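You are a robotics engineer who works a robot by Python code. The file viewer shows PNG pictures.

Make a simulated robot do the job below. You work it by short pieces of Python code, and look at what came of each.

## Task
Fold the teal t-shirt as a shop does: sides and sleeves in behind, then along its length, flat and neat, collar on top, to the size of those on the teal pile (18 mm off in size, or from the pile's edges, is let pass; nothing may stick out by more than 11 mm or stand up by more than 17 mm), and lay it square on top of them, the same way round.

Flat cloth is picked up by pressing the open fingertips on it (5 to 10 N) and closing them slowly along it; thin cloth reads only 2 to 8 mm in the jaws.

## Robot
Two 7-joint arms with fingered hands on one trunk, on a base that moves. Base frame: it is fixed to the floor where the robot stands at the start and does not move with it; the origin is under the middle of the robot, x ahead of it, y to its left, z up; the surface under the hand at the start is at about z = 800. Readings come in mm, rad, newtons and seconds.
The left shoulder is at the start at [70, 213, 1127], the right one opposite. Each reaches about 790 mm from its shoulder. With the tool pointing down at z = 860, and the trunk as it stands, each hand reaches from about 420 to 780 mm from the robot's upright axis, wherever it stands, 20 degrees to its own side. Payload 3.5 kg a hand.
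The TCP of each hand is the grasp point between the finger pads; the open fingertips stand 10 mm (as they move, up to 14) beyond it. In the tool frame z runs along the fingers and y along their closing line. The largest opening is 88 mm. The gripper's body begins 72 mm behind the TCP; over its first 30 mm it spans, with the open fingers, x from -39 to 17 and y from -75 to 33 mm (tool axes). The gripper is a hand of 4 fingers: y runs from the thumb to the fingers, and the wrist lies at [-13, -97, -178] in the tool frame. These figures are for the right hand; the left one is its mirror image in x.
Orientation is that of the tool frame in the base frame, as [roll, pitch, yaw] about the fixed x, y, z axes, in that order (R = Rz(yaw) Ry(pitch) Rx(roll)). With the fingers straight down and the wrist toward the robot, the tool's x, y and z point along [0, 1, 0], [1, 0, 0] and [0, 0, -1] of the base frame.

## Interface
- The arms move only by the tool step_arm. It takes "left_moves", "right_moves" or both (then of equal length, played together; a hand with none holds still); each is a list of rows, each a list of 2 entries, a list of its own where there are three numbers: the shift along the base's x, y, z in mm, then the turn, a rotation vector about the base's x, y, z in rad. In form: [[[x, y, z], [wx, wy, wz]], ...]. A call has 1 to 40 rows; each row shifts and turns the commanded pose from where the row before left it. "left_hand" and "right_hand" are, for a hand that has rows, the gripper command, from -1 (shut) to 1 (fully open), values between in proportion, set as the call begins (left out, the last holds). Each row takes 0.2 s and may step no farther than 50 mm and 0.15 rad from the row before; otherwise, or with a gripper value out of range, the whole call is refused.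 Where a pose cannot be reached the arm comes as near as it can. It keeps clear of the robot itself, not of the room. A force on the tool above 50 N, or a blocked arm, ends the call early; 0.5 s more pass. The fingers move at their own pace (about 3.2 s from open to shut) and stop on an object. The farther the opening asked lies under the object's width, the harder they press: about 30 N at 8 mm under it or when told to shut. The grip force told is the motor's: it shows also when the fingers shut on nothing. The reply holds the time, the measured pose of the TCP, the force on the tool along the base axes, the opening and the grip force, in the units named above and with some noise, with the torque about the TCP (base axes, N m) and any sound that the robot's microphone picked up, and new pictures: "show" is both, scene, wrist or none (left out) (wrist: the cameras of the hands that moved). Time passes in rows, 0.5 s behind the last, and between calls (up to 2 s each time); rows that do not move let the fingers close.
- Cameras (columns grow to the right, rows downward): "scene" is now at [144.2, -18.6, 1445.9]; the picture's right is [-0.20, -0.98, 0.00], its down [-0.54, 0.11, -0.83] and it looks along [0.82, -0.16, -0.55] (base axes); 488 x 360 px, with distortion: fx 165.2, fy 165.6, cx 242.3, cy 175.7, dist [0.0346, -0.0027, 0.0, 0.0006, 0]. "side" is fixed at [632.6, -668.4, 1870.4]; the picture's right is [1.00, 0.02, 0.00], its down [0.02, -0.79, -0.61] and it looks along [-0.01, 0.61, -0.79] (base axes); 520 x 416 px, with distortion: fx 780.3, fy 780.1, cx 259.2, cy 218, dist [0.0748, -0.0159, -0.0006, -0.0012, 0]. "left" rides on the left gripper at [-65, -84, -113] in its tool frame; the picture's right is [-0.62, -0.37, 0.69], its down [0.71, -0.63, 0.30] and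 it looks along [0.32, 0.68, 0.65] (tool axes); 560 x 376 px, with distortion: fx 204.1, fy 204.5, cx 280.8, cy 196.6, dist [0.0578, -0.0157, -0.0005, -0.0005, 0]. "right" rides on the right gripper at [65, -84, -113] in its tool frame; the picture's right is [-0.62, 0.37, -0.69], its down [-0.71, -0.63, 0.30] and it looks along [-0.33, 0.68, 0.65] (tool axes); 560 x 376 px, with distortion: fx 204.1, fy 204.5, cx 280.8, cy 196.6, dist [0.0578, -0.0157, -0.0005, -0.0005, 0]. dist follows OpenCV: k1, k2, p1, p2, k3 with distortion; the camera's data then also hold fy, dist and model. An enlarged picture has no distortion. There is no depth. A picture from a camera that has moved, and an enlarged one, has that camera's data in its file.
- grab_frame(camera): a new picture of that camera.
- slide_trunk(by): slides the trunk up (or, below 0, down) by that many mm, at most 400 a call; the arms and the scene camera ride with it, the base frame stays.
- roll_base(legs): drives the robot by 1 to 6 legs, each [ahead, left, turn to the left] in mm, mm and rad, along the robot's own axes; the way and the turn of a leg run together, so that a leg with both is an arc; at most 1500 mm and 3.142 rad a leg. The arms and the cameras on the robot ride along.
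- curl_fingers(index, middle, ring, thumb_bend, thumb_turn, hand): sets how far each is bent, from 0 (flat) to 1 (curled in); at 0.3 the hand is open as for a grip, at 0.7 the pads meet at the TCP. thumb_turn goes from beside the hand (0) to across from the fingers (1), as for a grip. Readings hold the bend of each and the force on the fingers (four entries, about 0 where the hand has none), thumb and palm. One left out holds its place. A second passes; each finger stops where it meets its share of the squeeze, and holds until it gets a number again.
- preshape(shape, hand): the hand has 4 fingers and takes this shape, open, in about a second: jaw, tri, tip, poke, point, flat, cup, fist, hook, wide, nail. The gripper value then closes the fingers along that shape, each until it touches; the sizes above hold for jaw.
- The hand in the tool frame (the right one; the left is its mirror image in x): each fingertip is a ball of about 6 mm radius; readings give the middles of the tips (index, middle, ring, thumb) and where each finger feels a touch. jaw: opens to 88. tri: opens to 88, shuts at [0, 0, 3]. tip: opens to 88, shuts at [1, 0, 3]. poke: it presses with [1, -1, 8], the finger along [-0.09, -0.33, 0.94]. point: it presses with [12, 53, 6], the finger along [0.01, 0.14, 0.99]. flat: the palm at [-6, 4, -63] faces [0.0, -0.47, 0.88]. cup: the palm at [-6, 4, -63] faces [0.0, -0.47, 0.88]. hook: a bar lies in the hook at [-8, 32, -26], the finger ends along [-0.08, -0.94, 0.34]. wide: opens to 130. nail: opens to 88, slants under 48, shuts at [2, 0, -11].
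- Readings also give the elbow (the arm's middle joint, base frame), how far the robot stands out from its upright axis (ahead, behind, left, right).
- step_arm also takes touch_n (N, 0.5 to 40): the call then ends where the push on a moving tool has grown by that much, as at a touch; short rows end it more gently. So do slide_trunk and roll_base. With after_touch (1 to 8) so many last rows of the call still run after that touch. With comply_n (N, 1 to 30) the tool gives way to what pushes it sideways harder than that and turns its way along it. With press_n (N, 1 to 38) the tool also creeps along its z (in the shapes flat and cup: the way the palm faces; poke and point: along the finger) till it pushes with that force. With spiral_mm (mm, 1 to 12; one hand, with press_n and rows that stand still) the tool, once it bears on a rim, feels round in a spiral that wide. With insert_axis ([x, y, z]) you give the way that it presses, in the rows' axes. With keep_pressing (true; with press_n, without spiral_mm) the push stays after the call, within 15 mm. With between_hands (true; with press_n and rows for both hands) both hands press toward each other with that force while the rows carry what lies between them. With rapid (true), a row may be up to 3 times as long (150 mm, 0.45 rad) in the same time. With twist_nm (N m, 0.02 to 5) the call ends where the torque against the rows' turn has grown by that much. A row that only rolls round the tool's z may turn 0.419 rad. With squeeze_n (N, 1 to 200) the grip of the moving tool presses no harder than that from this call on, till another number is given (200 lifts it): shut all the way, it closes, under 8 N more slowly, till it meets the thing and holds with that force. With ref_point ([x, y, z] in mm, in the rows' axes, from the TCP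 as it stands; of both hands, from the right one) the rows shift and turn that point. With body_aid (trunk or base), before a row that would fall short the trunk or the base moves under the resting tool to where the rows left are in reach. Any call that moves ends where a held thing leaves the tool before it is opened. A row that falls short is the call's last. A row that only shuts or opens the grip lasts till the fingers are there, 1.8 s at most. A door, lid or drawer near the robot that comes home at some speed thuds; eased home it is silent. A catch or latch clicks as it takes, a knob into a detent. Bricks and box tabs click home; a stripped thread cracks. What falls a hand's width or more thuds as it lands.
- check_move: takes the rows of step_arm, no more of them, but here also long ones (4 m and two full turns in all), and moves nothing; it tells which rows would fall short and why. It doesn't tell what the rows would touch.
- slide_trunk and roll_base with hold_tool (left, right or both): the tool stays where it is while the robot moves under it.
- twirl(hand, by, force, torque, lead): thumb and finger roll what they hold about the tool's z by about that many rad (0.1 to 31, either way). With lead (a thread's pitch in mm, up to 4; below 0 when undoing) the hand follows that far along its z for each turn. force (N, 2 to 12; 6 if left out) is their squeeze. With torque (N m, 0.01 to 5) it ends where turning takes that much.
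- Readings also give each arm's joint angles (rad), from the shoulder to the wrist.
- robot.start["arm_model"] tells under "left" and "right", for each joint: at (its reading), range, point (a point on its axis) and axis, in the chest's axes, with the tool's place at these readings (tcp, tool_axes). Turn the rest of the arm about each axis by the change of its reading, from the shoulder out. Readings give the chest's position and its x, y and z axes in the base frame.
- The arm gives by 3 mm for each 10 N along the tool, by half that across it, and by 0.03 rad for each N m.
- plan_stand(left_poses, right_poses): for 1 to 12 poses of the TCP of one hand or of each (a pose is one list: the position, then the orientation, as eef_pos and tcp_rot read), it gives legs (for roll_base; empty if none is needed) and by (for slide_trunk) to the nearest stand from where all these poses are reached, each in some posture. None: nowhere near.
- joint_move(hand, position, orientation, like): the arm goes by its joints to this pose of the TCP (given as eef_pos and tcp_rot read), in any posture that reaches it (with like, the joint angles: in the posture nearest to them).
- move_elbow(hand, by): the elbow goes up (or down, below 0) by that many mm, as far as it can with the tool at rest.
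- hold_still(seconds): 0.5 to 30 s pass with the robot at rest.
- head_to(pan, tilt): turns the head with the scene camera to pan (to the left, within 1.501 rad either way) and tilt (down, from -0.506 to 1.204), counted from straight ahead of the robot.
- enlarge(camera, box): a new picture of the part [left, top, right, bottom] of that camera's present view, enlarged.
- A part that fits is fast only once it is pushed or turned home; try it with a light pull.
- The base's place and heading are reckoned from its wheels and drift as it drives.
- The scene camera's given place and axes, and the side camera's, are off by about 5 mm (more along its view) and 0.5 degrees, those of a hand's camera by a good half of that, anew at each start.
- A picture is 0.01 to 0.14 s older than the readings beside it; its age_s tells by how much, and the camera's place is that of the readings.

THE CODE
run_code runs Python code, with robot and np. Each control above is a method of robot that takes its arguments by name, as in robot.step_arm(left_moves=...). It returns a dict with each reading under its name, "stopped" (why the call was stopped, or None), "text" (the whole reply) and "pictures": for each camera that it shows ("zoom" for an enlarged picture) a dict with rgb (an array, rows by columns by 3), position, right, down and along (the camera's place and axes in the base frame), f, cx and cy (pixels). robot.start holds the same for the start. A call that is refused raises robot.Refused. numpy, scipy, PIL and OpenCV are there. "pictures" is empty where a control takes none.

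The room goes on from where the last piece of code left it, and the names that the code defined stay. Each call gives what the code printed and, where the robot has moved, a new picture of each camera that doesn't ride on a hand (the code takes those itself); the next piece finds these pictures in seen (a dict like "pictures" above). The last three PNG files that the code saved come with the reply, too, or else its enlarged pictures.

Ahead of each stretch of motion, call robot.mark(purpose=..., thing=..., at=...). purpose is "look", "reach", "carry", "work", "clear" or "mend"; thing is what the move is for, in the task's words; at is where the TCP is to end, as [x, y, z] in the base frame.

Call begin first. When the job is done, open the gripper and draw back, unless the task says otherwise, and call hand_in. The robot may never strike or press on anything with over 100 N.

Request:
begin()

```text
The code runs in /workdir/runs/start0.
time_s: 0.0
left_eef_pos: [540.3, 158.8, 1074.0]
left_tcp_rot: [3.136, 0.003, 1.573]
left_ft_force: [0.0, 0.0, 0.0]
left_moment: [0.0, 0.0, 0.0]
left_gripper_width: 87.6
left_finger_force: 0.0
left_shape: jaw
left_bend: [0.3, 0.3, 0.3, 0.3, 0.97]
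left_finger forces: [0.0, 0.0, 0.0, 0.0, 0.1, 0.1]
left_fingertips: [[-4.8, 48.0, 1.8], [9.1, 50.5, 3.6], [23.1, 50.3, -0.1], [-0.2, -50.5, 0.6]]
left_joint angles: [2.656, 0.387, 0.661, 1.852, 0.768, -0.201, -0.208]
left_elbow: [221.2, 308.0, 1364.1]
right_eef_pos: [510.0, -234.8, 1151.7]
right_tcp_rot: [-3.133, 0.0, 1.569]
right_ft_force: [0.0, 0.0, 0.0]
right_moment: [0.0, 0.0, 0.0]
right_gripper_width: 87.6
right_finger_force: 0.0
right_shape: jaw
right_bend: [0.3, 0.3, 0.3, 0.3, 0.97]
right_finger forces: [0.0, 0.1, 0.0, 0.0, 0.0, 0.0]
right_fingertips: [[5.0, 49.1, 2.6], [-9.1, 50.0, 2.7], [-22.9, 49.4, 0.4], [0.3, -49.7, 1.2]]
right_joint angles: [2.663, 0.7, 0.99, 1.745, 1.241, -0.286, -0.576]
right_elbow: [195.1, -384.9, 1334.0]
trunk travel left (down, up): [-690.0, 150.0]
robot x, y, heading: [0.2, 2.0, -0.005]
stands out: [600.0, 260.0, 380.0, 460.0]
chest position: [3.4, -0.2, 1126.7]
chest axes: [[1.0, 0.0, -0.0029], [0.0, 1.0, 0.0004], [0.0029, -0.0004, 1.0]]
head pan, tilt: [-0.197, 0.583]
at 0 s; pictures: scene, side
```

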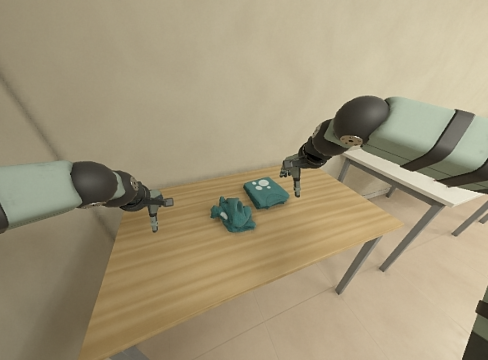

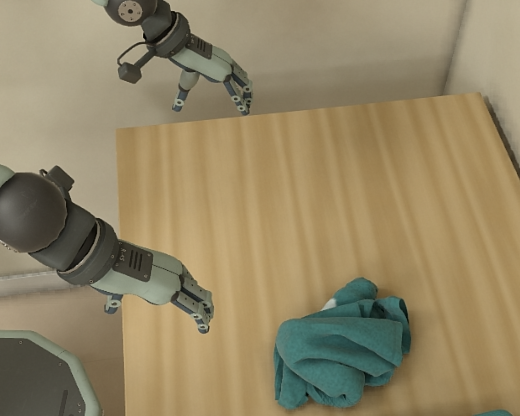

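```python
import numpy as np, cv2
from PIL import Image
print(robot.start.keys())
print(robot.start.get('text'))
for k,v in robot.start['pictures'].items():
    print(k,{a:b for a,b in v.items() if a!='rgb'})
r=robot.enlarge(camera='scene',box=[195,160,305,245])
print({a:b for a,b in r['pictures']['zoom'].items() if a!='rgb'}, r['pictures']['zoom']['rgb'].shape)
r2=robot.enlarge(camera='side',box=[250,260,450,416])
print(robot.start['arm_model'])
```

```text
dict_keys(['stopped', 'text', 'time_s', 'left_eef_pos', 'left_tcp_rot', 'left_ft_force', 'left_moment', 'left_gripper_width', 'left_finger_force', 'left_shape', 'left_bend', 'left_finger forces', 'left_fingertips', 'left_joint angles', 'left_elbow', 'right_eef_pos', 'right_tcp_rot', 'right_ft_force', 'right_moment', 'right_gripper_width', 'right_finger_force', 'right_shape', 'right_bend', 'right_finger forces', 'right_fingertips', 'right_joint angles', 'right_elbow', 'trunk travel left (down, up)', 'robot x, y, heading', 'stands out', 'chest position', 'chest axes', 'head pan, tilt', 'pictures', 'arm_model'])
time_s: 0.0
left_eef_pos: [540.3, 158.8, 1074.0]
left_tcp_rot: [3.136, 0.003, 1.573]
left_ft_force: [0.0, 0.0, 0.0]
left_moment: [0.0, 0.0, 0.0]
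left_gripper_width: 87.6
left_finger_force: 0.0
left_shape: jaw
left_bend: [0.3, 0.3, 0.3, 0.3, 0.97]
left_finger forces: [0.0, 0.0, 0.0, 0.0, 0.1, 0.1]
left_fingertips: [[-4.8, 48.0, 1.8], [9.1, 50.5, 3.6], [23.1, 50.3, -0.1], [-0.2, -50.5, 0.6]]
left_joint angles: [2.656, 0.387, 0.661, 1.852, 0.768, -0.201, -0.208]
left_elbow: [221.2, 308.0, 1364.1]
right_eef_pos: [510.0, -234.8, 1151.7]
right_tcp_rot: [-3.133, 0.0, 1.569]
right_ft_force: [0.0, 0.0, 0.0]
right_moment: [0.0, 0.0, 0.0]
right_gripper_width: 87.6
right_finger_force: 0.0
right_shape: jaw
right_bend: [0.3, 0.3, 0.3, 0.3, 0.97]
right_finger forces: [0.0, 0.1, 0.0, 0.0, 0.0, 0.0]
right_fingertips: [[5.0, 49.1, 2.6], [-9.1, 50.0, 2.7], [-22.9, 49.4, 0.4], [0.3, -49.7, 1.2]]
right_joint angles: [2.663, 0.7, 0.99, 1.745, 1.241, -0.286, -0.576]
right_elbow: [195.1, -384.9, 1334.0]
trunk travel left (down, up): [-690.0, 150.0]
robot x, y, heading: [0.2, 2.0, -0.005]
stands out: [600.0, 260.0, 380.0, 460.0]
chest position: [3.4, -0.2, 1126.7]
chest axes: [[1.0, 0.0, -0.0029], [0.0, 1.0, 0.0004], [0.0029, -0.0004, 1.0]]
head pan, tilt: [-0.197, 0.583]
scene {'position': array([ 144.2,  -18.6, 1445.9]), 'right': array([-1.964e-01, -9.805e-01,  2.000e-04]), 'down': array([-0.5423,  0.1085, -0.8331]), 'along': array([ 0.8169, -0.1638, -0.5531]), 'f': 165.2, 'cx': 242.3, 'cy': 175.7, 'fy': 165.6, 'dist': array([ 0.0346, -0.0027,  0.    ,  0.0006,  0.    ]), 'model': 'radial', 'age_s': 0.043}
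right {'position': array([ 427. , -169.7, 1266.2]), 'right': array([ 0.3728, -0.6204,  0.69  ]), 'down': array([-0.6343, -0.7132, -0.2985]), 'along': array([ 0.6773, -0.3264, -0.6594]), 'f': 204.1, 'cx': 280.8, 'cy': 196.6, 'fy': 204.5, 'dist': array([ 0.0578, -0.0157, -0.0005, -0.0005,  0.    ]), 'model': 'radial', 'age_s': 0.03}
left {'position': array([ 456. ,   94.6, 1186.9]), 'right': array([-0.3635, -0.6227, -0.6928]), 'down': array([-0.6291,  0.7126, -0.3103]), 'along': array([ 0.6871,  0.3231, -0.6509]), 'f': 204.1, 'cx': 280.8, 'cy': 196.6, 'fy': 204.5, 'dist': array([ 0.0578, -0.0157, -0.0005, -0.0005,  0.    ]), 'model': 'radial', 'age_s': 0.043}
side {'position': array([ 632.6, -668.4, 1870.4]), 'right': array([0.9997, 0.0232, 0.    ]), 'down': array([ 0.0183, -0.7901, -0.6127]), 'along': array([-0.0142,  0.6125, -0.7903]), 'f': 780.3, 'cx': 259.2, 'cy': 218.0, 'fy': 780.1, 'dist': array([ 0.0748, -0.0159, -0.0006, -0.0012,  0.    ]), 'model': 'radial', 'age_s': 0.037}
{'position': array([ 144.2,  -18.6, 1445.9]), 'right': array([-1.964e-01, -9.805e-01,  2.000e-04]), 'down': array([-0.5423,  0.1085, -0.8331]), 'along': array([ 0.8169, -0.1638, -0.5531]), 'f': 703.7, 'cx': 211.6, 'cy': 66.8, 'age_s': 0.043} (360, 488, 3)
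{'left': {'at': [2.65569, 0.38764, 0.66131, 1.85127, 0.76829, -0.20159, -0.20787], 'range': [[-1.15192, 2.96706], [-0.40143, 2.56563], [-2.56563, 2.56563], [0.03491, 2.51327], [-1.46608, 1.46608], [-2.00713, 2.00713], [-3.00197, 3.00197]], 'point': [[66.7, 145.8, 0.3], [66.7, 213.3, 0.3], [104.8, 246.8, 72.8], [217.0, 308.5, 237.5], [380.8, 170.2, 174.5], [435.3, 173.0, 127.1], [468.9, 172.9, 83.5]], 'axis': [[0.0, -1.0, 0.0004], [-0.8856, 0.0002, 0.4645], [-0.43, -0.3784, -0.8197], [0.4054, 0.7304, -0.5498], [0.6365, 0.2061, 0.7432], [0.1644, -0.9777, 0.1304], [-0.6109, 0.0028, 0.7917]], 'slides': [False, False, False, False, False, False, False], 'tcp': [534.2, 159.8, -49.6], 'tool_axes': [[-0.001, 1.0, -0.0043], [0.9999, 0.0011, 0.0114], [0.0114, -0.0043, -0.9999]]}, 'right': {'at': [2.66337, 0.70023, 0.98943, 1.74568, 1.24075, -0.28693, -0.57666], 'range': [[-1.15192, 2.96706], [-0.40143, 2.56563], [-2.56563, 2.56563], [0.03491, 2.51327], [-1.46608, 1.46608], [-2.00713, 2.00713], [-3.00197, 3.00197]], 'point': [[66.7, -145.0, 0.4], [66.7, -212.4, 0.4], [97.7, -269.5, 60.7], [191.3, -384.0, 207.7], [351.8, -234.8, 251.6], [407.0, -246.2, 206.4], [440.0, -246.3, 162.4]], 'axis': [[0.0, -1.0, 0.0004], [0.8891, -0.0002, -0.4576], [0.35, -0.6441, 0.6802], [-0.5811, 0.4202, 0.6969], [-0.4725, 0.523, -0.7094], [-0.4385, -0.8377, -0.3256], [0.5996, -0.0027, -0.8003]], 'slides': [False, False, False, False, False, False, False], 'tcp': [503.5, -234.1, 28.3], 'tool_axes': [[0.0025, 1.0, -0.0015], [1.0, -0.0025, -0.0028], [-0.0028, -0.0015, -1.0]]}}
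at 0 s; pictures: 002_zoom.png, 003_zoom.png
```

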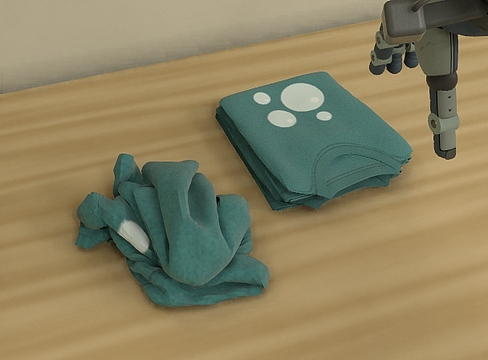

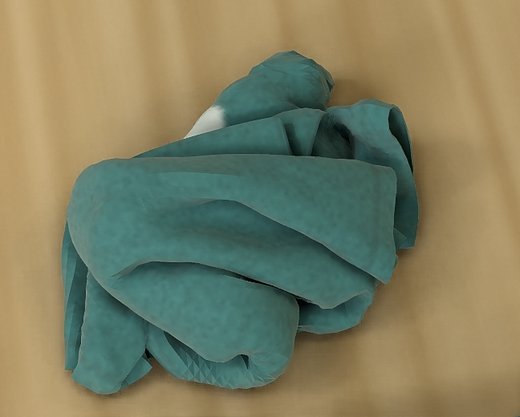

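```python
from scipy.spatial.transform import Rotation as Rot
from PIL import ImageDraw
def camK(c):
    K=np.array([[c['f'],0,c['cx']],[0,c.get('fy',c['f']),c['cy']],[0,0,1.]])
    d=np.array(c.get('dist',np.zeros(5)),float)
    R=np.array([c['right'],c['down'],c['along']],float)
    return K,d,R,np.array(c['position'],float)
def ray(c,uv):
    K,d,R,p=camK(c)
    uv=np.array(uv,float).reshape(-1,1,2)
    n=cv2.undistortPointsIter(uv,K,d,None,None,(3,50,1e-9)).reshape(-1,2)
    v=np.c_[n,np.ones(len(n))]@R
    return p,v/np.linalg.norm(v,axis=1,keepdims=True)
def onz(c,uv,z=800):
    p,v=ray(c,uv)
    t=(z-p[2])/v[:,2]
    return (p+v*t[:,None]).squeeze()
def proj(c,P):
    K,d,R,p=camK(c)
    P=np.array(P,float).reshape(-1,3)
    q=(P-p)@R.T
    x=q[:,0]/q[:,2];y=q[:,1]/q[:,2]
    r2=x*x+y*y
    k=1+d[0]*r2+d[1]*r2**2+d[4]*r2**3
    xd=x*k+2*d[2]*x*y+d[3]*(r2+2*x*x); yd=y*k+d[2]*(r2+2*y*y)+2*d[3]*x*y
    o=np.c_[K[0,0]*xd+K[0,2],K[1,1]*yd+K[1,2]]
    o[(q[:,2]<=0)|(r2>4.0)]=-1e4
    return o
def tri(obs):
    A=np.zeros((3,3));b=np.zeros(3);L=[]
    for c,uv in obs:
        p,v=ray(c,uv);v=v[0]
        M=np.eye(3)-np.outer(v,v);A+=M;b+=M@p;L.append((p,M))
    X=np.linalg.solve(A,b)
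    return X.round(1),[round(float(np.linalg.norm(M@(X-p))),1) for p,M in L]
def ortho(cs,xr,yr,z=800,s=1.5,grid=50,name=None,marks=None):
    # up = +x, left = +y
    if isinstance(cs,dict): cs=[cs]
    H=int((xr[1]-xr[0])*s);W=int((yr[1]-yr[0])*s)
    X=xr[1]-(np.arange(H)+.5)/s;Y=yr[1]-(np.arange(W)+.5)/s
    XX,YY=np.meshgrid(X,Y,indexing='ij')
    P=np.c_[XX.ravel(),YY.ravel(),np.full(XX.size,z)]
    out=np.zeros((H,W,3),np.uint8)
    for c in cs:
        uv=proj(c,P).reshape(H,W,2).astype(np.float32)
        im=cv2.remap(np.ascontiguousarray(c['rgb']),uv[...,0],uv[...,1],cv2.INTER_CUBIC)
        h,w=c['rgb'].shape[:2]
        ok=(uv[...,0]>=1)&(uv[...,0]<w-2)&(uv[...,1]>=1)&(uv[...,1]<h-2)
        out[ok]=im[ok]
    raw=out.copy()
    if name:
        I=Image.fromarray(out);D=ImageDraw.Draw(I,'RGBA')
        if grid:
            for x in range(int(np.ceil(xr[0]/grid))*grid,int(xr[1])+1,grid):
                v=(xr[1]-x)*s;D.line([(0,v),(W,v)],fill=(255,255,255,60));D.text((2,v),str(x),fill=(255,0,0,255))
            for y in range(int(np.ceil(yr[0]/grid))*grid,int(yr[1])+1,grid):
                u=(yr[1]-y)*s;D.line([(u,0),(u,H)],fill=(255,255,255,60));D.text((u+1,2),str(y),fill=(0,0,255,255))
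        for m in (marks or []):
            u=(yr[1]-m[1])*s;v=(xr[1]-m[0])*s
            D.ellipse([u-3,v-3,u+3,v+3],outline=(255,0,0,255))
        I.save(name)
    return raw
def zoom(cam,box):
    return robot.enlarge(camera=cam,box=[int(b) for b in box])['pictures']['zoom']
S=robot.start['pictures']
zs=r['pictures']['zoom']; zd=r2['pictures']['zoom']
print('table corners side',onz(S['side'],[[116,129],[480,93],[124,415],[519,177]]))
print('table corners scene',onz(S['scene'],[[80,358],[405,226],[130,192],[300,163]]))
print(tri([(zs,(133,236)),(zd,(205,122))]))
ortho([S['scene'],zs],(300,1100),(-800,500),s=0.9,grid=100,name='o1.png')
ortho([S['side']],(300,1100),(-800,500),s=0.9,grid=100,name='o2.png')
Image.fromarray(np.vstack([S['left']['rgb'],S['right']['rgb']])).resize((840,1128)).save('h.png')
```

```text
table corners side [[ 337.10338801  368.32398536  800.        ]
 [1040.28532772  482.05424182  800.        ]
 [ 426.76615733 -203.15300252  800.        ]
 [1077.72127282  265.0331344   800.        ]]
table corners scene [[ 341.64319214  373.23690054  800.        ]
 [ 524.88084798 -881.72232745  800.        ]
 [1056.86300731  494.80045982  800.        ]
 [1186.78267594 -695.3906834   800.        ]]
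(array([722.3, -38.1, 836.3]), [4.9, 4.9])
at 0 s; pictures: o1.png, o2.png, h.png
```

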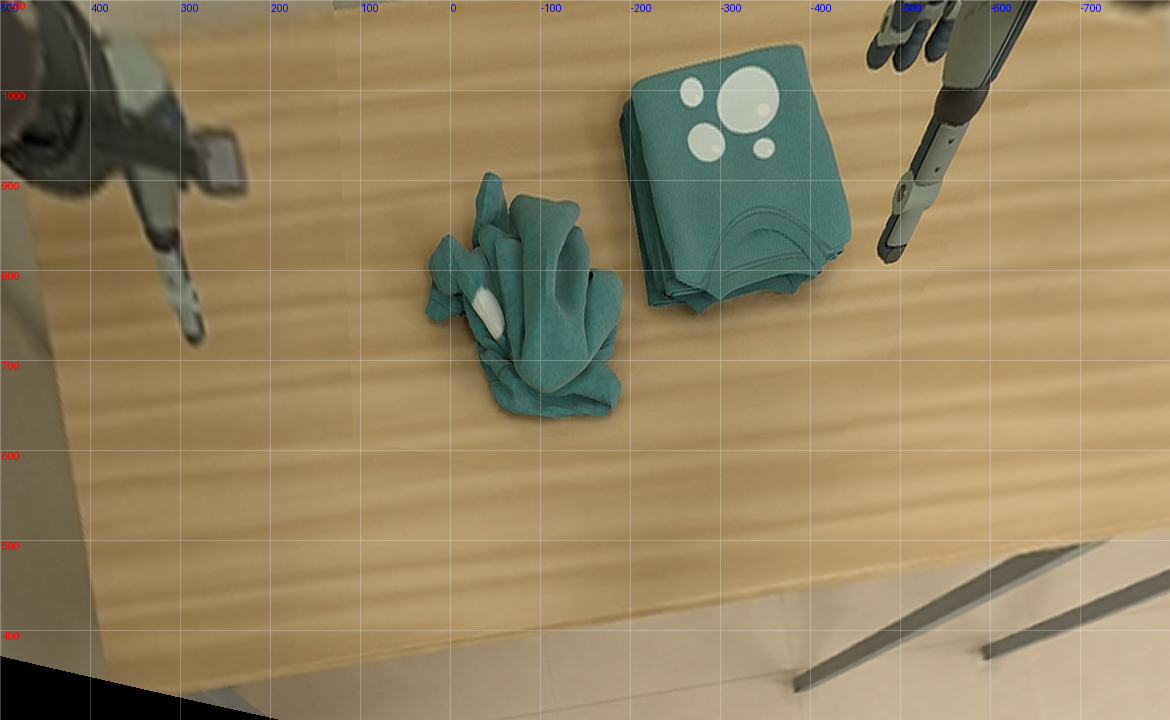

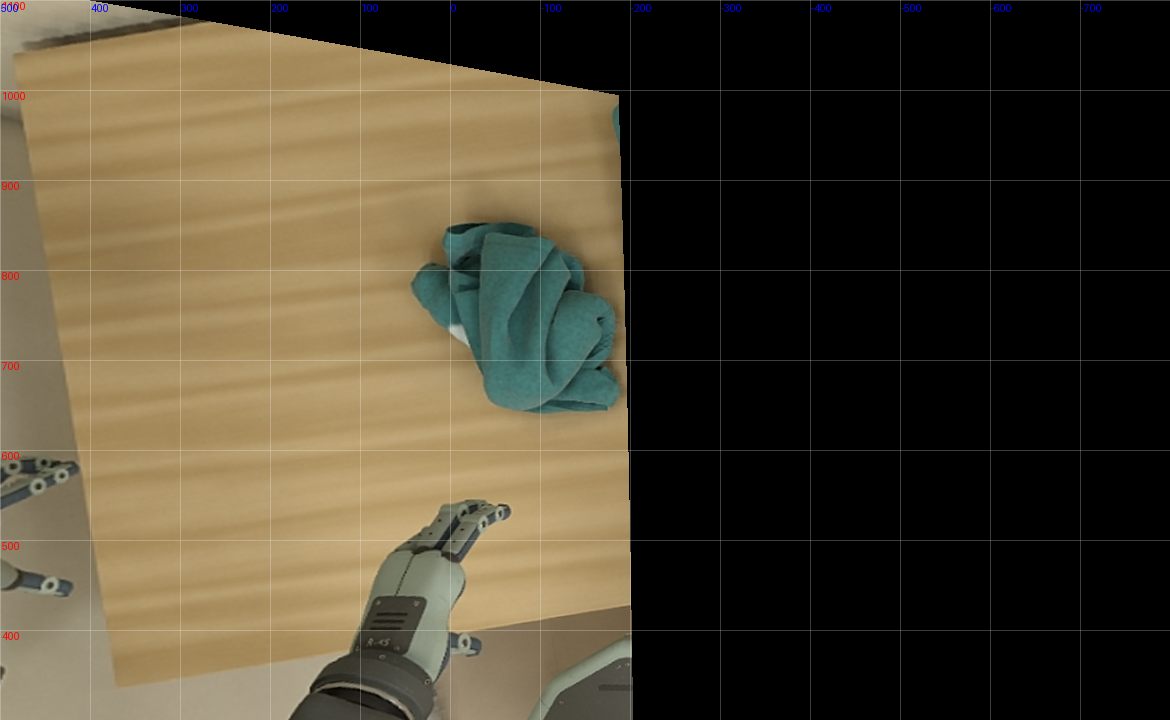

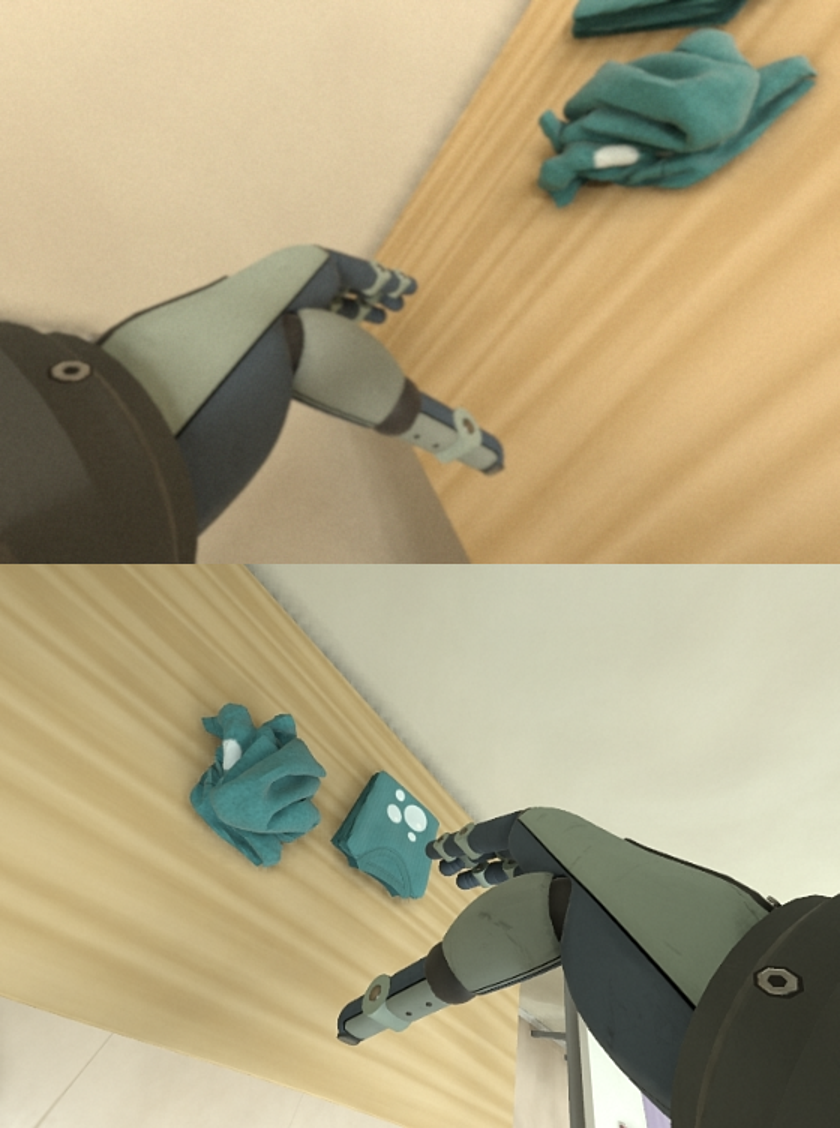

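```python
def big(c,k=2): return cv2.resize(c['rgb'],None,fx=k,fy=k,interpolation=cv2.INTER_CUBIC)
def enh(im,g=0.75):
    f=im.astype(float)/255
    return (np.clip(f,0,1)**g*255).astype(np.uint8)
zs1=zoom('scene',[203,190,267,238])
zl=zoom('left',[345,10,555,150])
zr=zoom('right',[110,85,290,206])
zp=zoom('scene',[234,170,298,218])
zpr=zoom('right',[210,130,360,230])
Image.fromarray(enh(big(zs1))).save('a.png')
Image.fromarray(enh(np.vstack([big(zl),big(zr)]))).save('b.png')
Image.fromarray(enh(big(zp))).save('c.png')
```

```text
at 0 s; pictures: a.png, b.png, c.png
```

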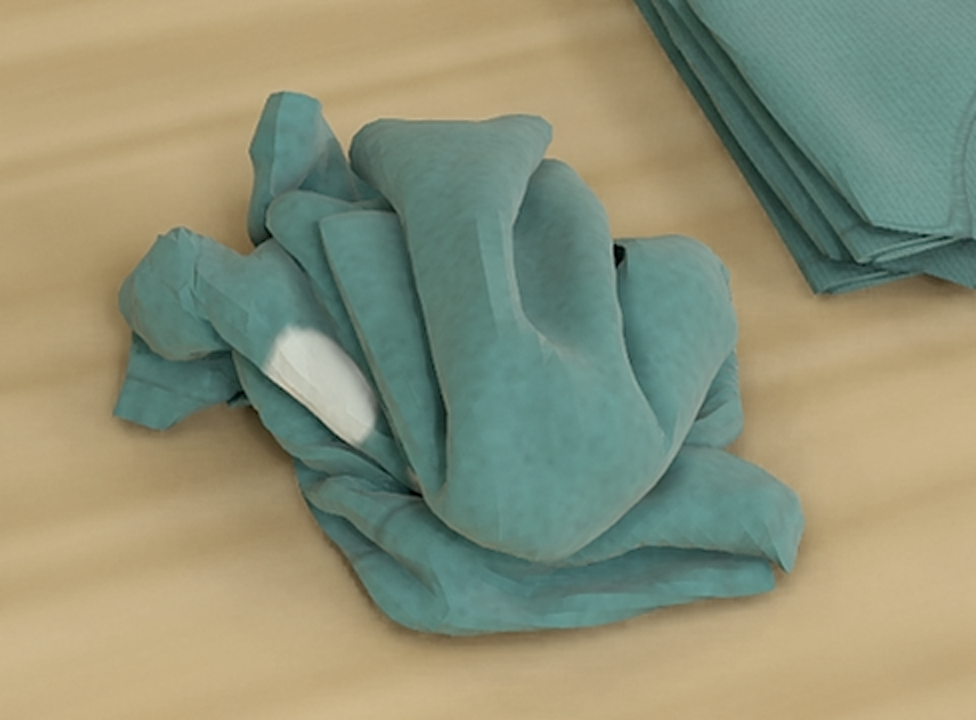

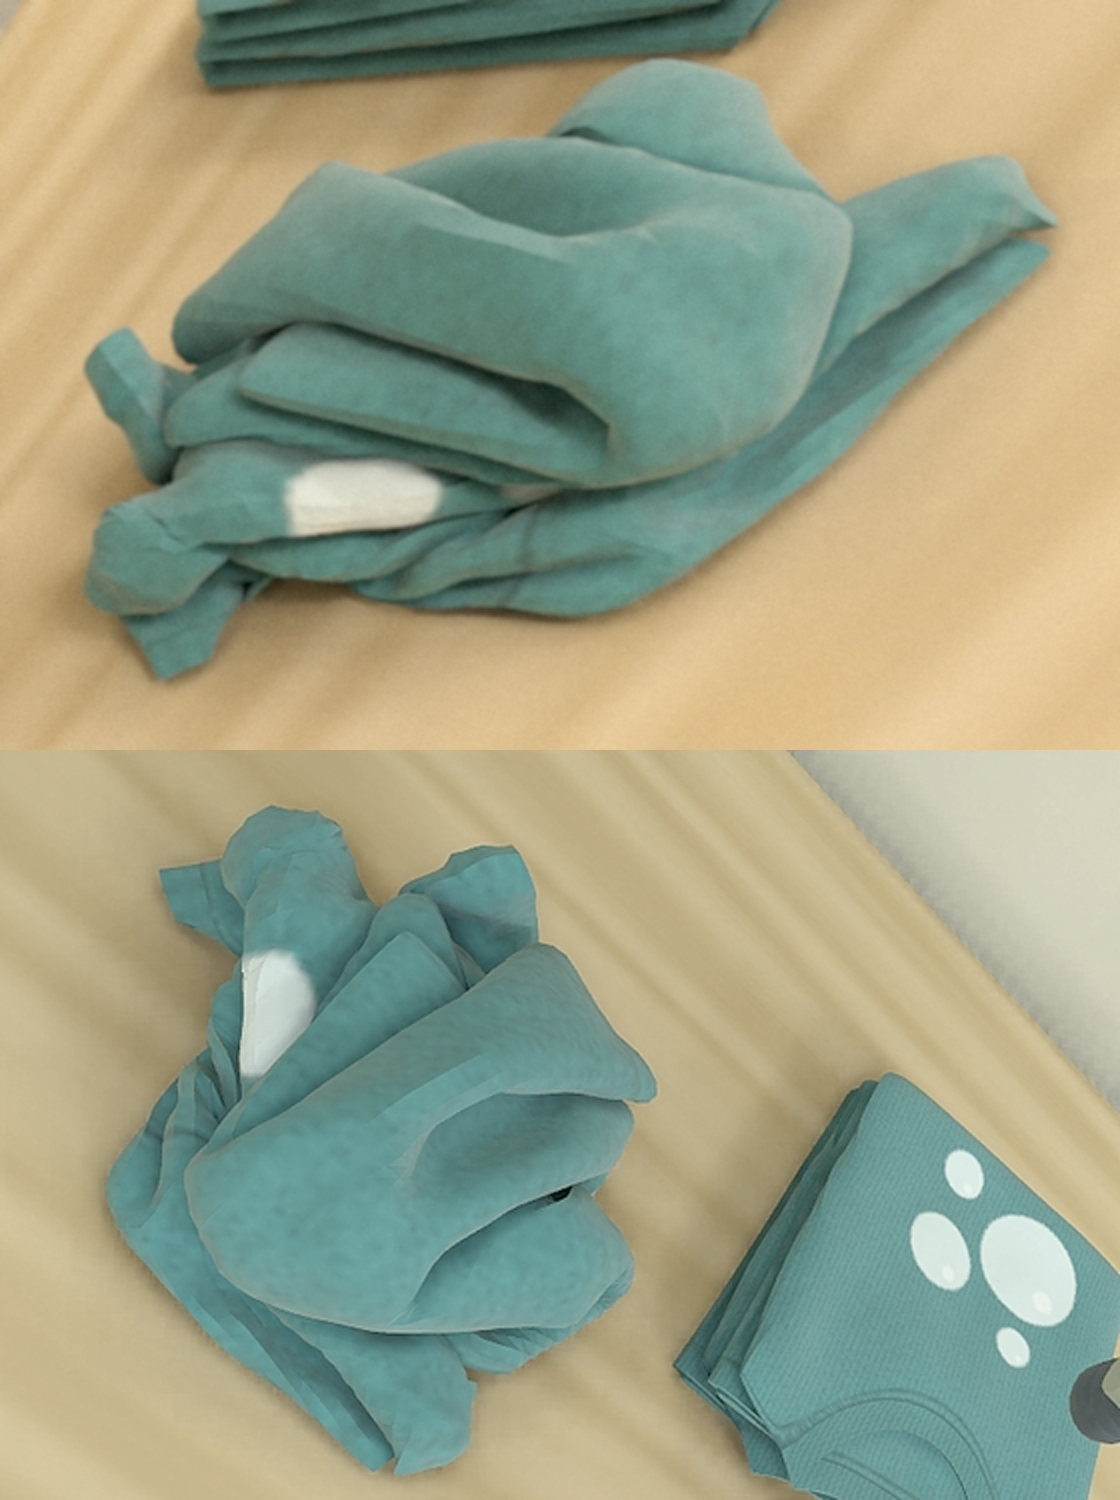

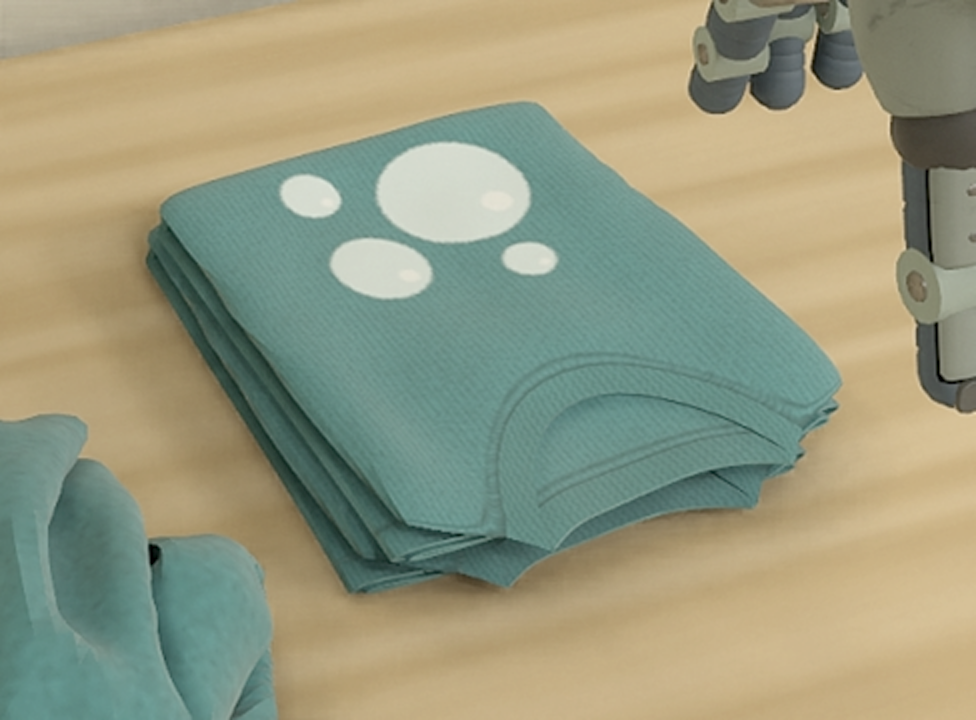

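```python
h=lambda u,v:((u-.5)/2,(v-.5)/2)
for a,b in [((453,192),(1027,520)),((529,258),(1012,596)),((381,268),(940,500)),((310,196),(963,423)),((352,592),(675,614)),((408,524),(746,634))]:
    print(tri([(zp,h(*a)),(zr,h(*b))]))
print('heap')
print('corner flap',tri([(zs1,h(320,218)),(zr,h(403,180)),(zl,h(240,390))]))
print('low corner',tri([(zs1,h(114,414)),(zr,h(160,120)),(zl,h(166,678))]))
print('tip R',tri([(zs1,h(790,570)),(zr,h(398,724)),(zl,h(1056,224))]))
print('tip R2',tri([(zs1,h(772,588)),(zr,h(378,720)),(zl,h(1050,248))]))
print('top corner',tri([(zs1,h(548,122)),(zr,h(655,340)),(zl,h(335,163)),(zd,(392,281))]))
print('pile corner',tri([(zp,h(352,592)),(zr,h(675,614)),(zl,h(738,48))]))
print('pile corner',tri([(zp,h(148,262)),(zl,h(207,85))]))
ortho([zp],(700,1050),(-480,-130),z=833,s=2.5,grid=50,name='o1.png')
ortho([zpr],(700,1050),(-480,-130),z=833,s=2.5,grid=50,name='o2.png')
Image.fromarray(enh(big(zd))).save('c.png')
```

```text
(array([ 969.6, -325.9,  811.9]), [1.4, 1.4])
(array([ 922.3, -344.6,  809.3]), [1.3, 1.3])
(array([ 926.6, -281. ,  810.5]), [0.9, 0.9])
(array([ 977. , -263.4,  814. ]), [0.7, 0.7])
(array([ 771.3, -226.5,  787.5]), [0.6, 0.6])
(array([ 775. , -249.5,  812. ]), [3.0, 3.0])
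heap
corner flap (array([765.2, -47.4, 867.4]), [2.6, 4.5, 7.0])
low corner (array([757.9,  27.1, 799. ]), [3.4, 4.4, 7.9])
tip R (array([ 649.9, -182.8,  796.6]), [2.4, 4.8, 7.1])
tip R2 (array([ 646.4, -176.9,  795.1]), [3.5, 4.5, 7.5])
top corner (array([ 826.3, -136.8,  843.3]), [3.5, 4.6, 9.3, 1.6])
pile corner (array([ 772.3, -226.1,  792.3]), [3.7, 4.1, 7.7])
pile corner (array([ 973.8, -189. ,  802.7]), [8.3, 8.3])
at 0 s; pictures: o1.png, o2.png, c.png
```

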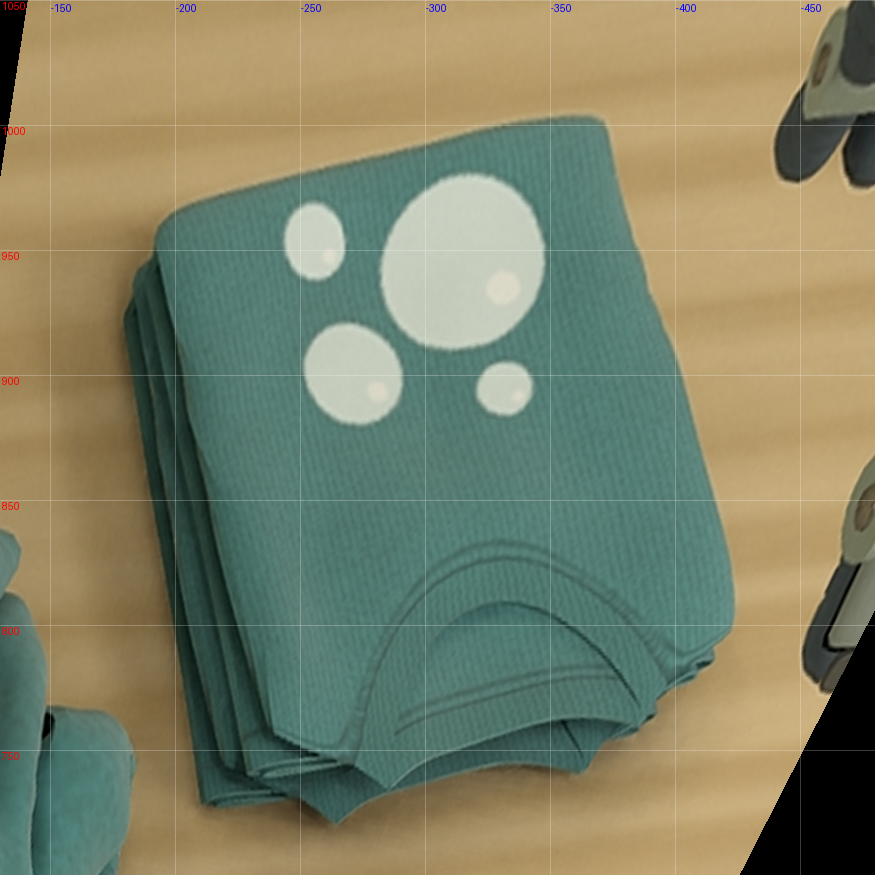

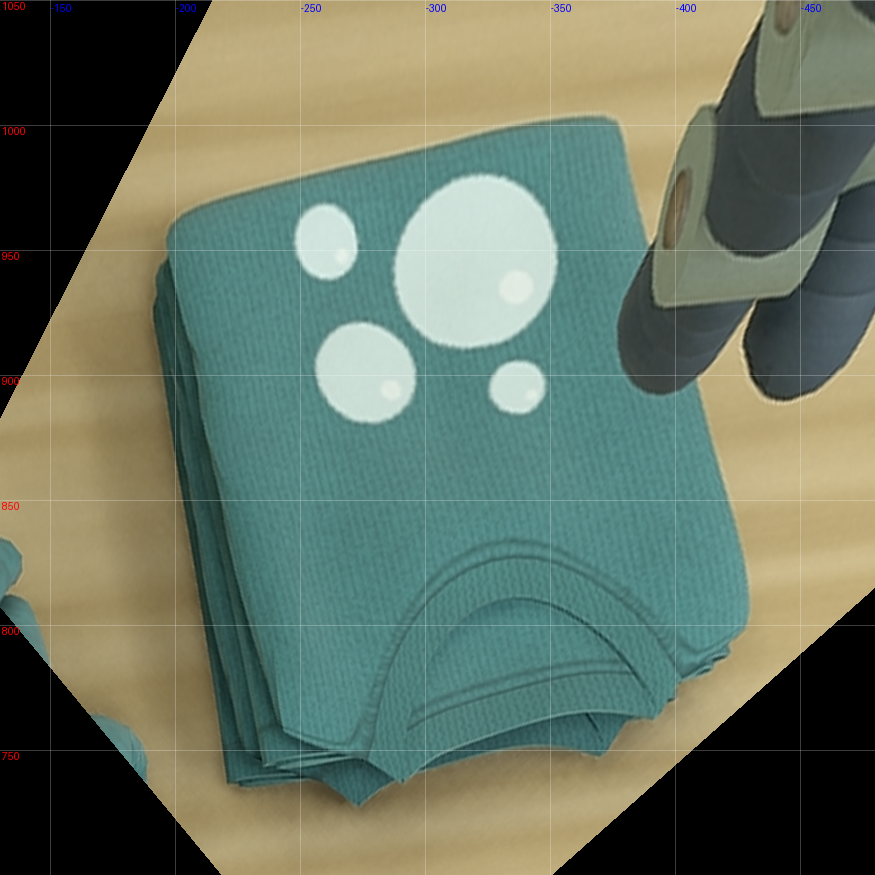

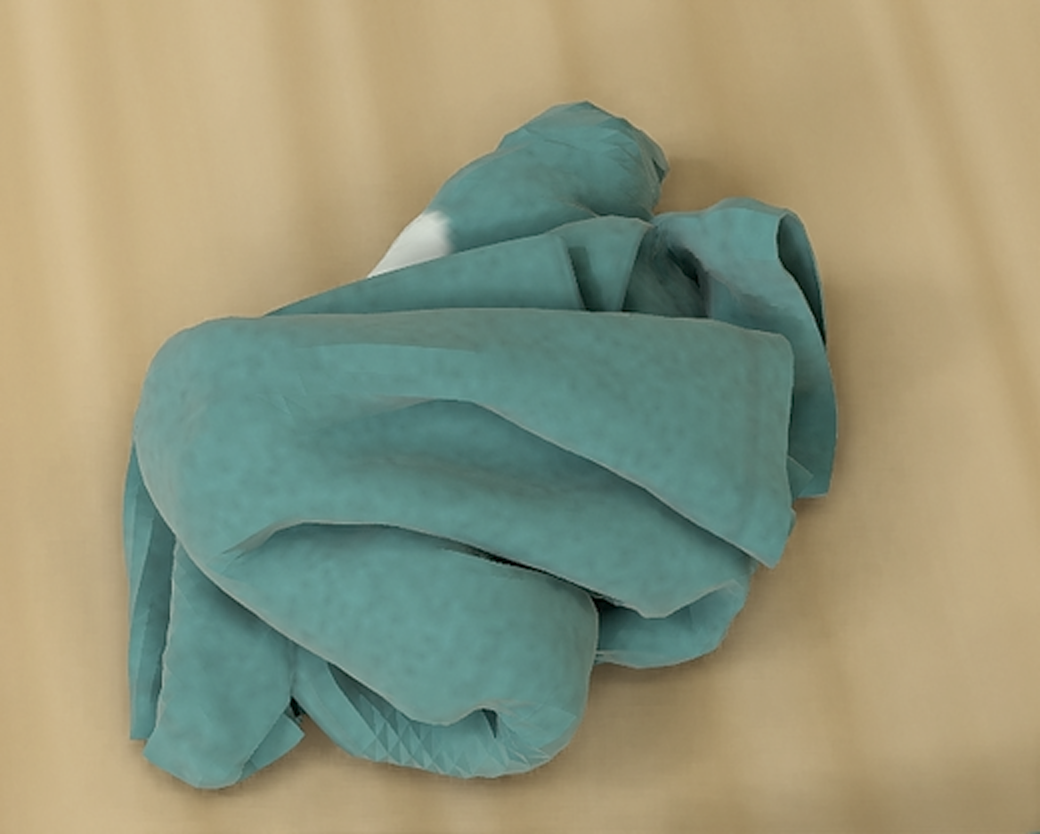

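```python
def avgzoom(cam,box,n=4):
    zs=[zoom(cam,box) for _ in range(n)]
    c=dict(zs[-1]); c['rgb']=np.mean([z['rgb'].astype(float) for z in zs],0).round().astype(np.uint8)
    return c
def clahe(im,cl=3.0):
    lab=cv2.cvtColor(np.ascontiguousarray(im),cv2.COLOR_RGB2LAB)
    lab[...,0]=cv2.createCLAHE(cl,(4,4)).apply(lab[...,0])
    return cv2.cvtColor(lab,cv2.COLOR_LAB2RGB)
z1=avgzoom('side',[330,272,420,344]); z2=avgzoom('side',[330,330,420,402]); z3=avgzoom('side',[268,340,358,412])
z4=avgzoom('right',[130,95,224,158])
Image.fromarray(clahe(big(z1))).save('a.png')
Image.fromarray(np.hstack([clahe(big(z3,1.4)),clahe(big(z2,1.4))])).save('b.png')
Image.fromarray(clahe(big(z4))).save('c.png')
```

```text
at 0 s; pictures: a.png, b.png, c.png
```

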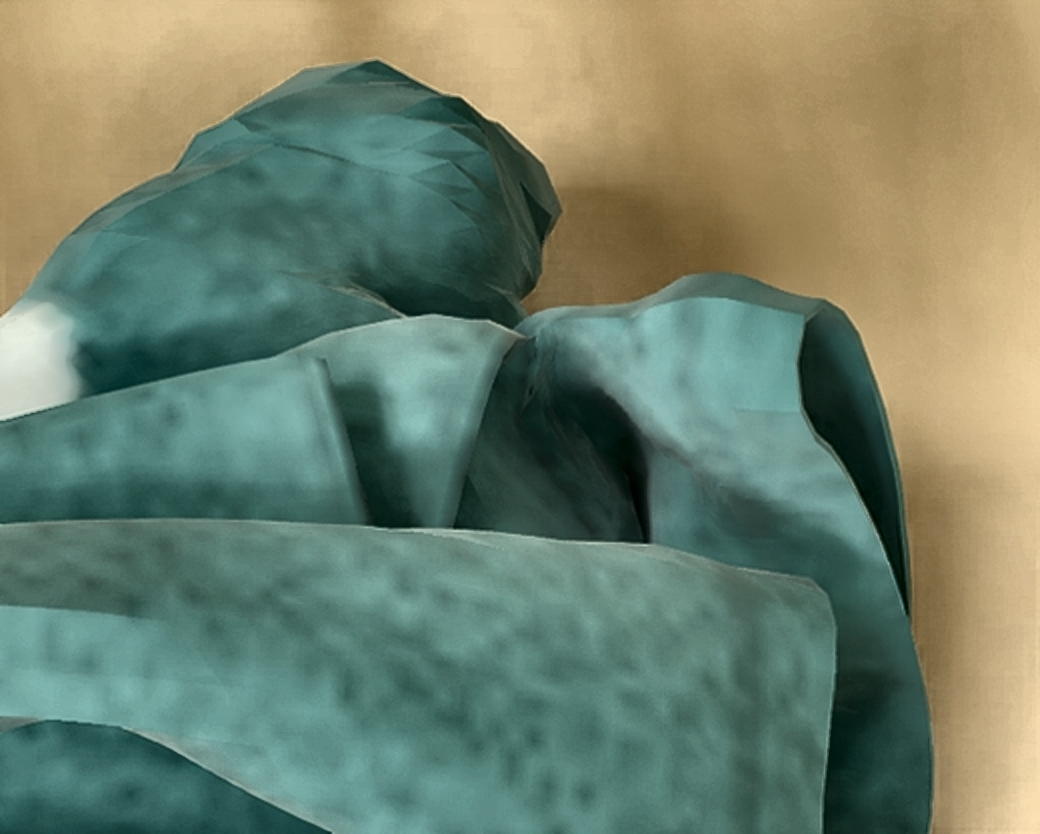

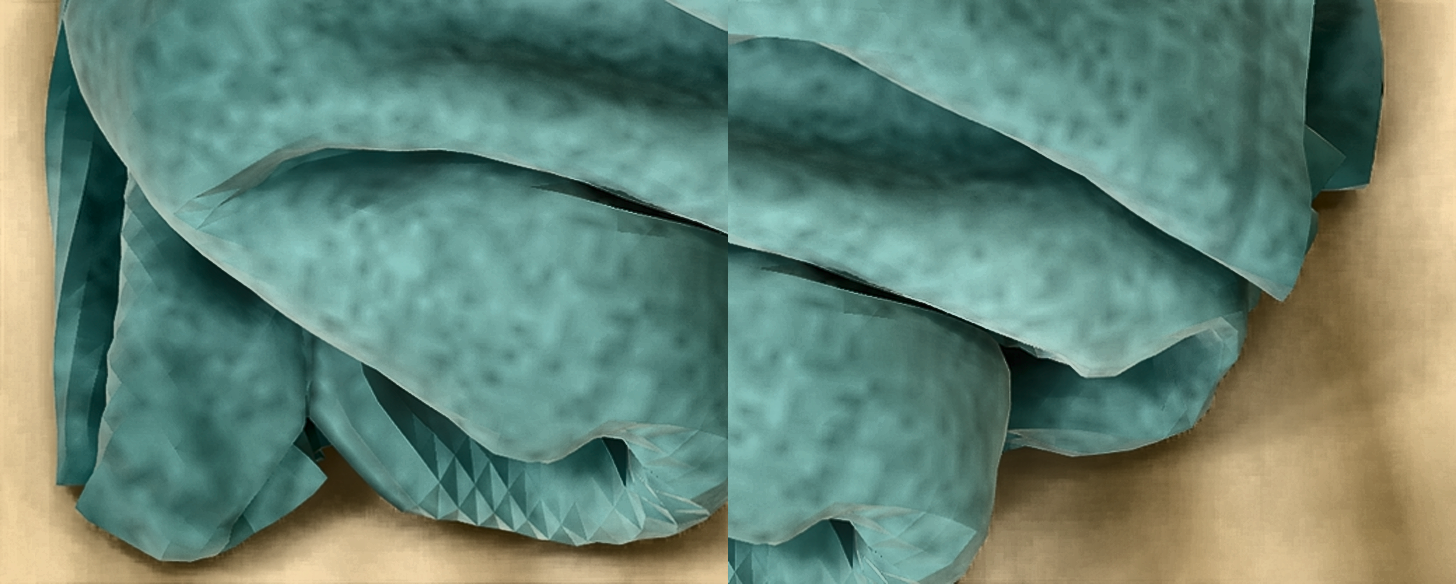

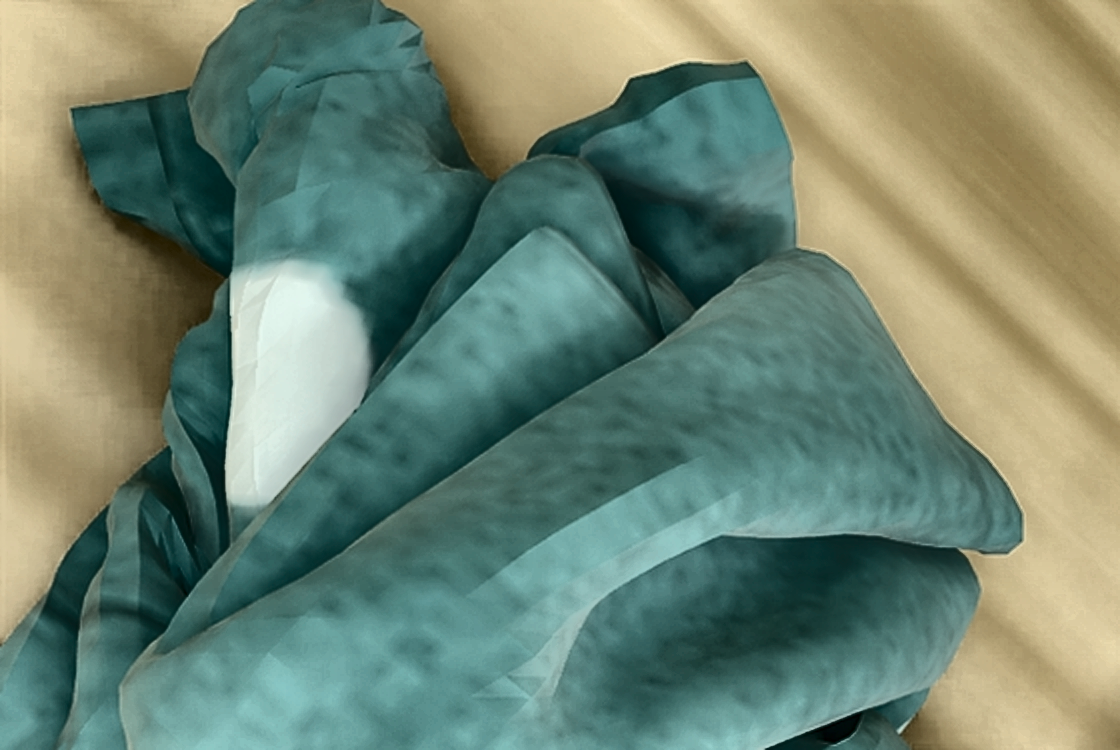

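```python
robot.mark(purpose='look',thing='teal t-shirt',at=[540,159,1074])
r=robot.head_to(pan=0.0,tilt=0.95)
print(r['text'])
c=r['pictures']['scene']
Image.fromarray(big(c)).save('a.png')
```

```text
time_s: 1.2
left_eef_pos: [540.5, 158.5, 1074.4]
left_tcp_rot: [3.136, 0.003, 1.573]
left_ft_force: [0.0, 0.0, 0.2]
left_moment: [0.0, 0.01, 0.0]
left_gripper_width: 87.6
left_finger_force: 0.1
left_shape: jaw
left_bend: [0.3, 0.3, 0.3, 0.3, 0.97]
left_finger forces: [0.0, 0.1, 0.0, 0.0, 0.0, 0.0]
left_fingertips: [[-4.8, 48.0, 1.8], [9.1, 50.5, 3.6], [23.1, 50.3, -0.1], [-0.2, -50.5, 0.6]]
left_joint angles: [2.655, 0.386, 0.661, 1.848, 0.768, -0.204, -0.209]
left_elbow: [220.8, 306.9, 1364.2]
right_eef_pos: [510.3, -235.1, 1151.9]
right_tcp_rot: [-3.131, 0.0, 1.569]
right_ft_force: [0.0, 0.1, 0.0]
right_moment: [-0.01, 0.0, -0.01]
right_gripper_width: 87.6
right_finger_force: 0.1
right_shape: jaw
right_bend: [0.3, 0.3, 0.3, 0.3, 0.97]
right_finger forces: [0.1, 0.1, 0.0, 0.0, 0.0, 0.0]
right_fingertips: [[5.0, 49.1, 2.6], [-9.1, 50.0, 2.7], [-22.9, 49.4, 0.4], [0.3, -49.7, 1.2]]
right_joint angles: [2.663, 0.7, 0.99, 1.742, 1.241, -0.29, -0.579]
right_elbow: [194.9, -384.1, 1334.0]
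trunk travel left (down, up): [-690.0, 150.0]
robot x, y, heading: [0.2, 2.0, -0.005]
stands out: [600.0, 260.0, 380.0, 460.0]
chest position: [3.4, -0.2, 1126.7]
chest axes: [[1.0, 0.0, -0.0029], [0.0, 1.0, 0.0004], [0.0029, -0.0004, 1.0]]
head pan, tilt: [-0.002, 0.949]
at 1 s; pictures: scene, side, a.png
```

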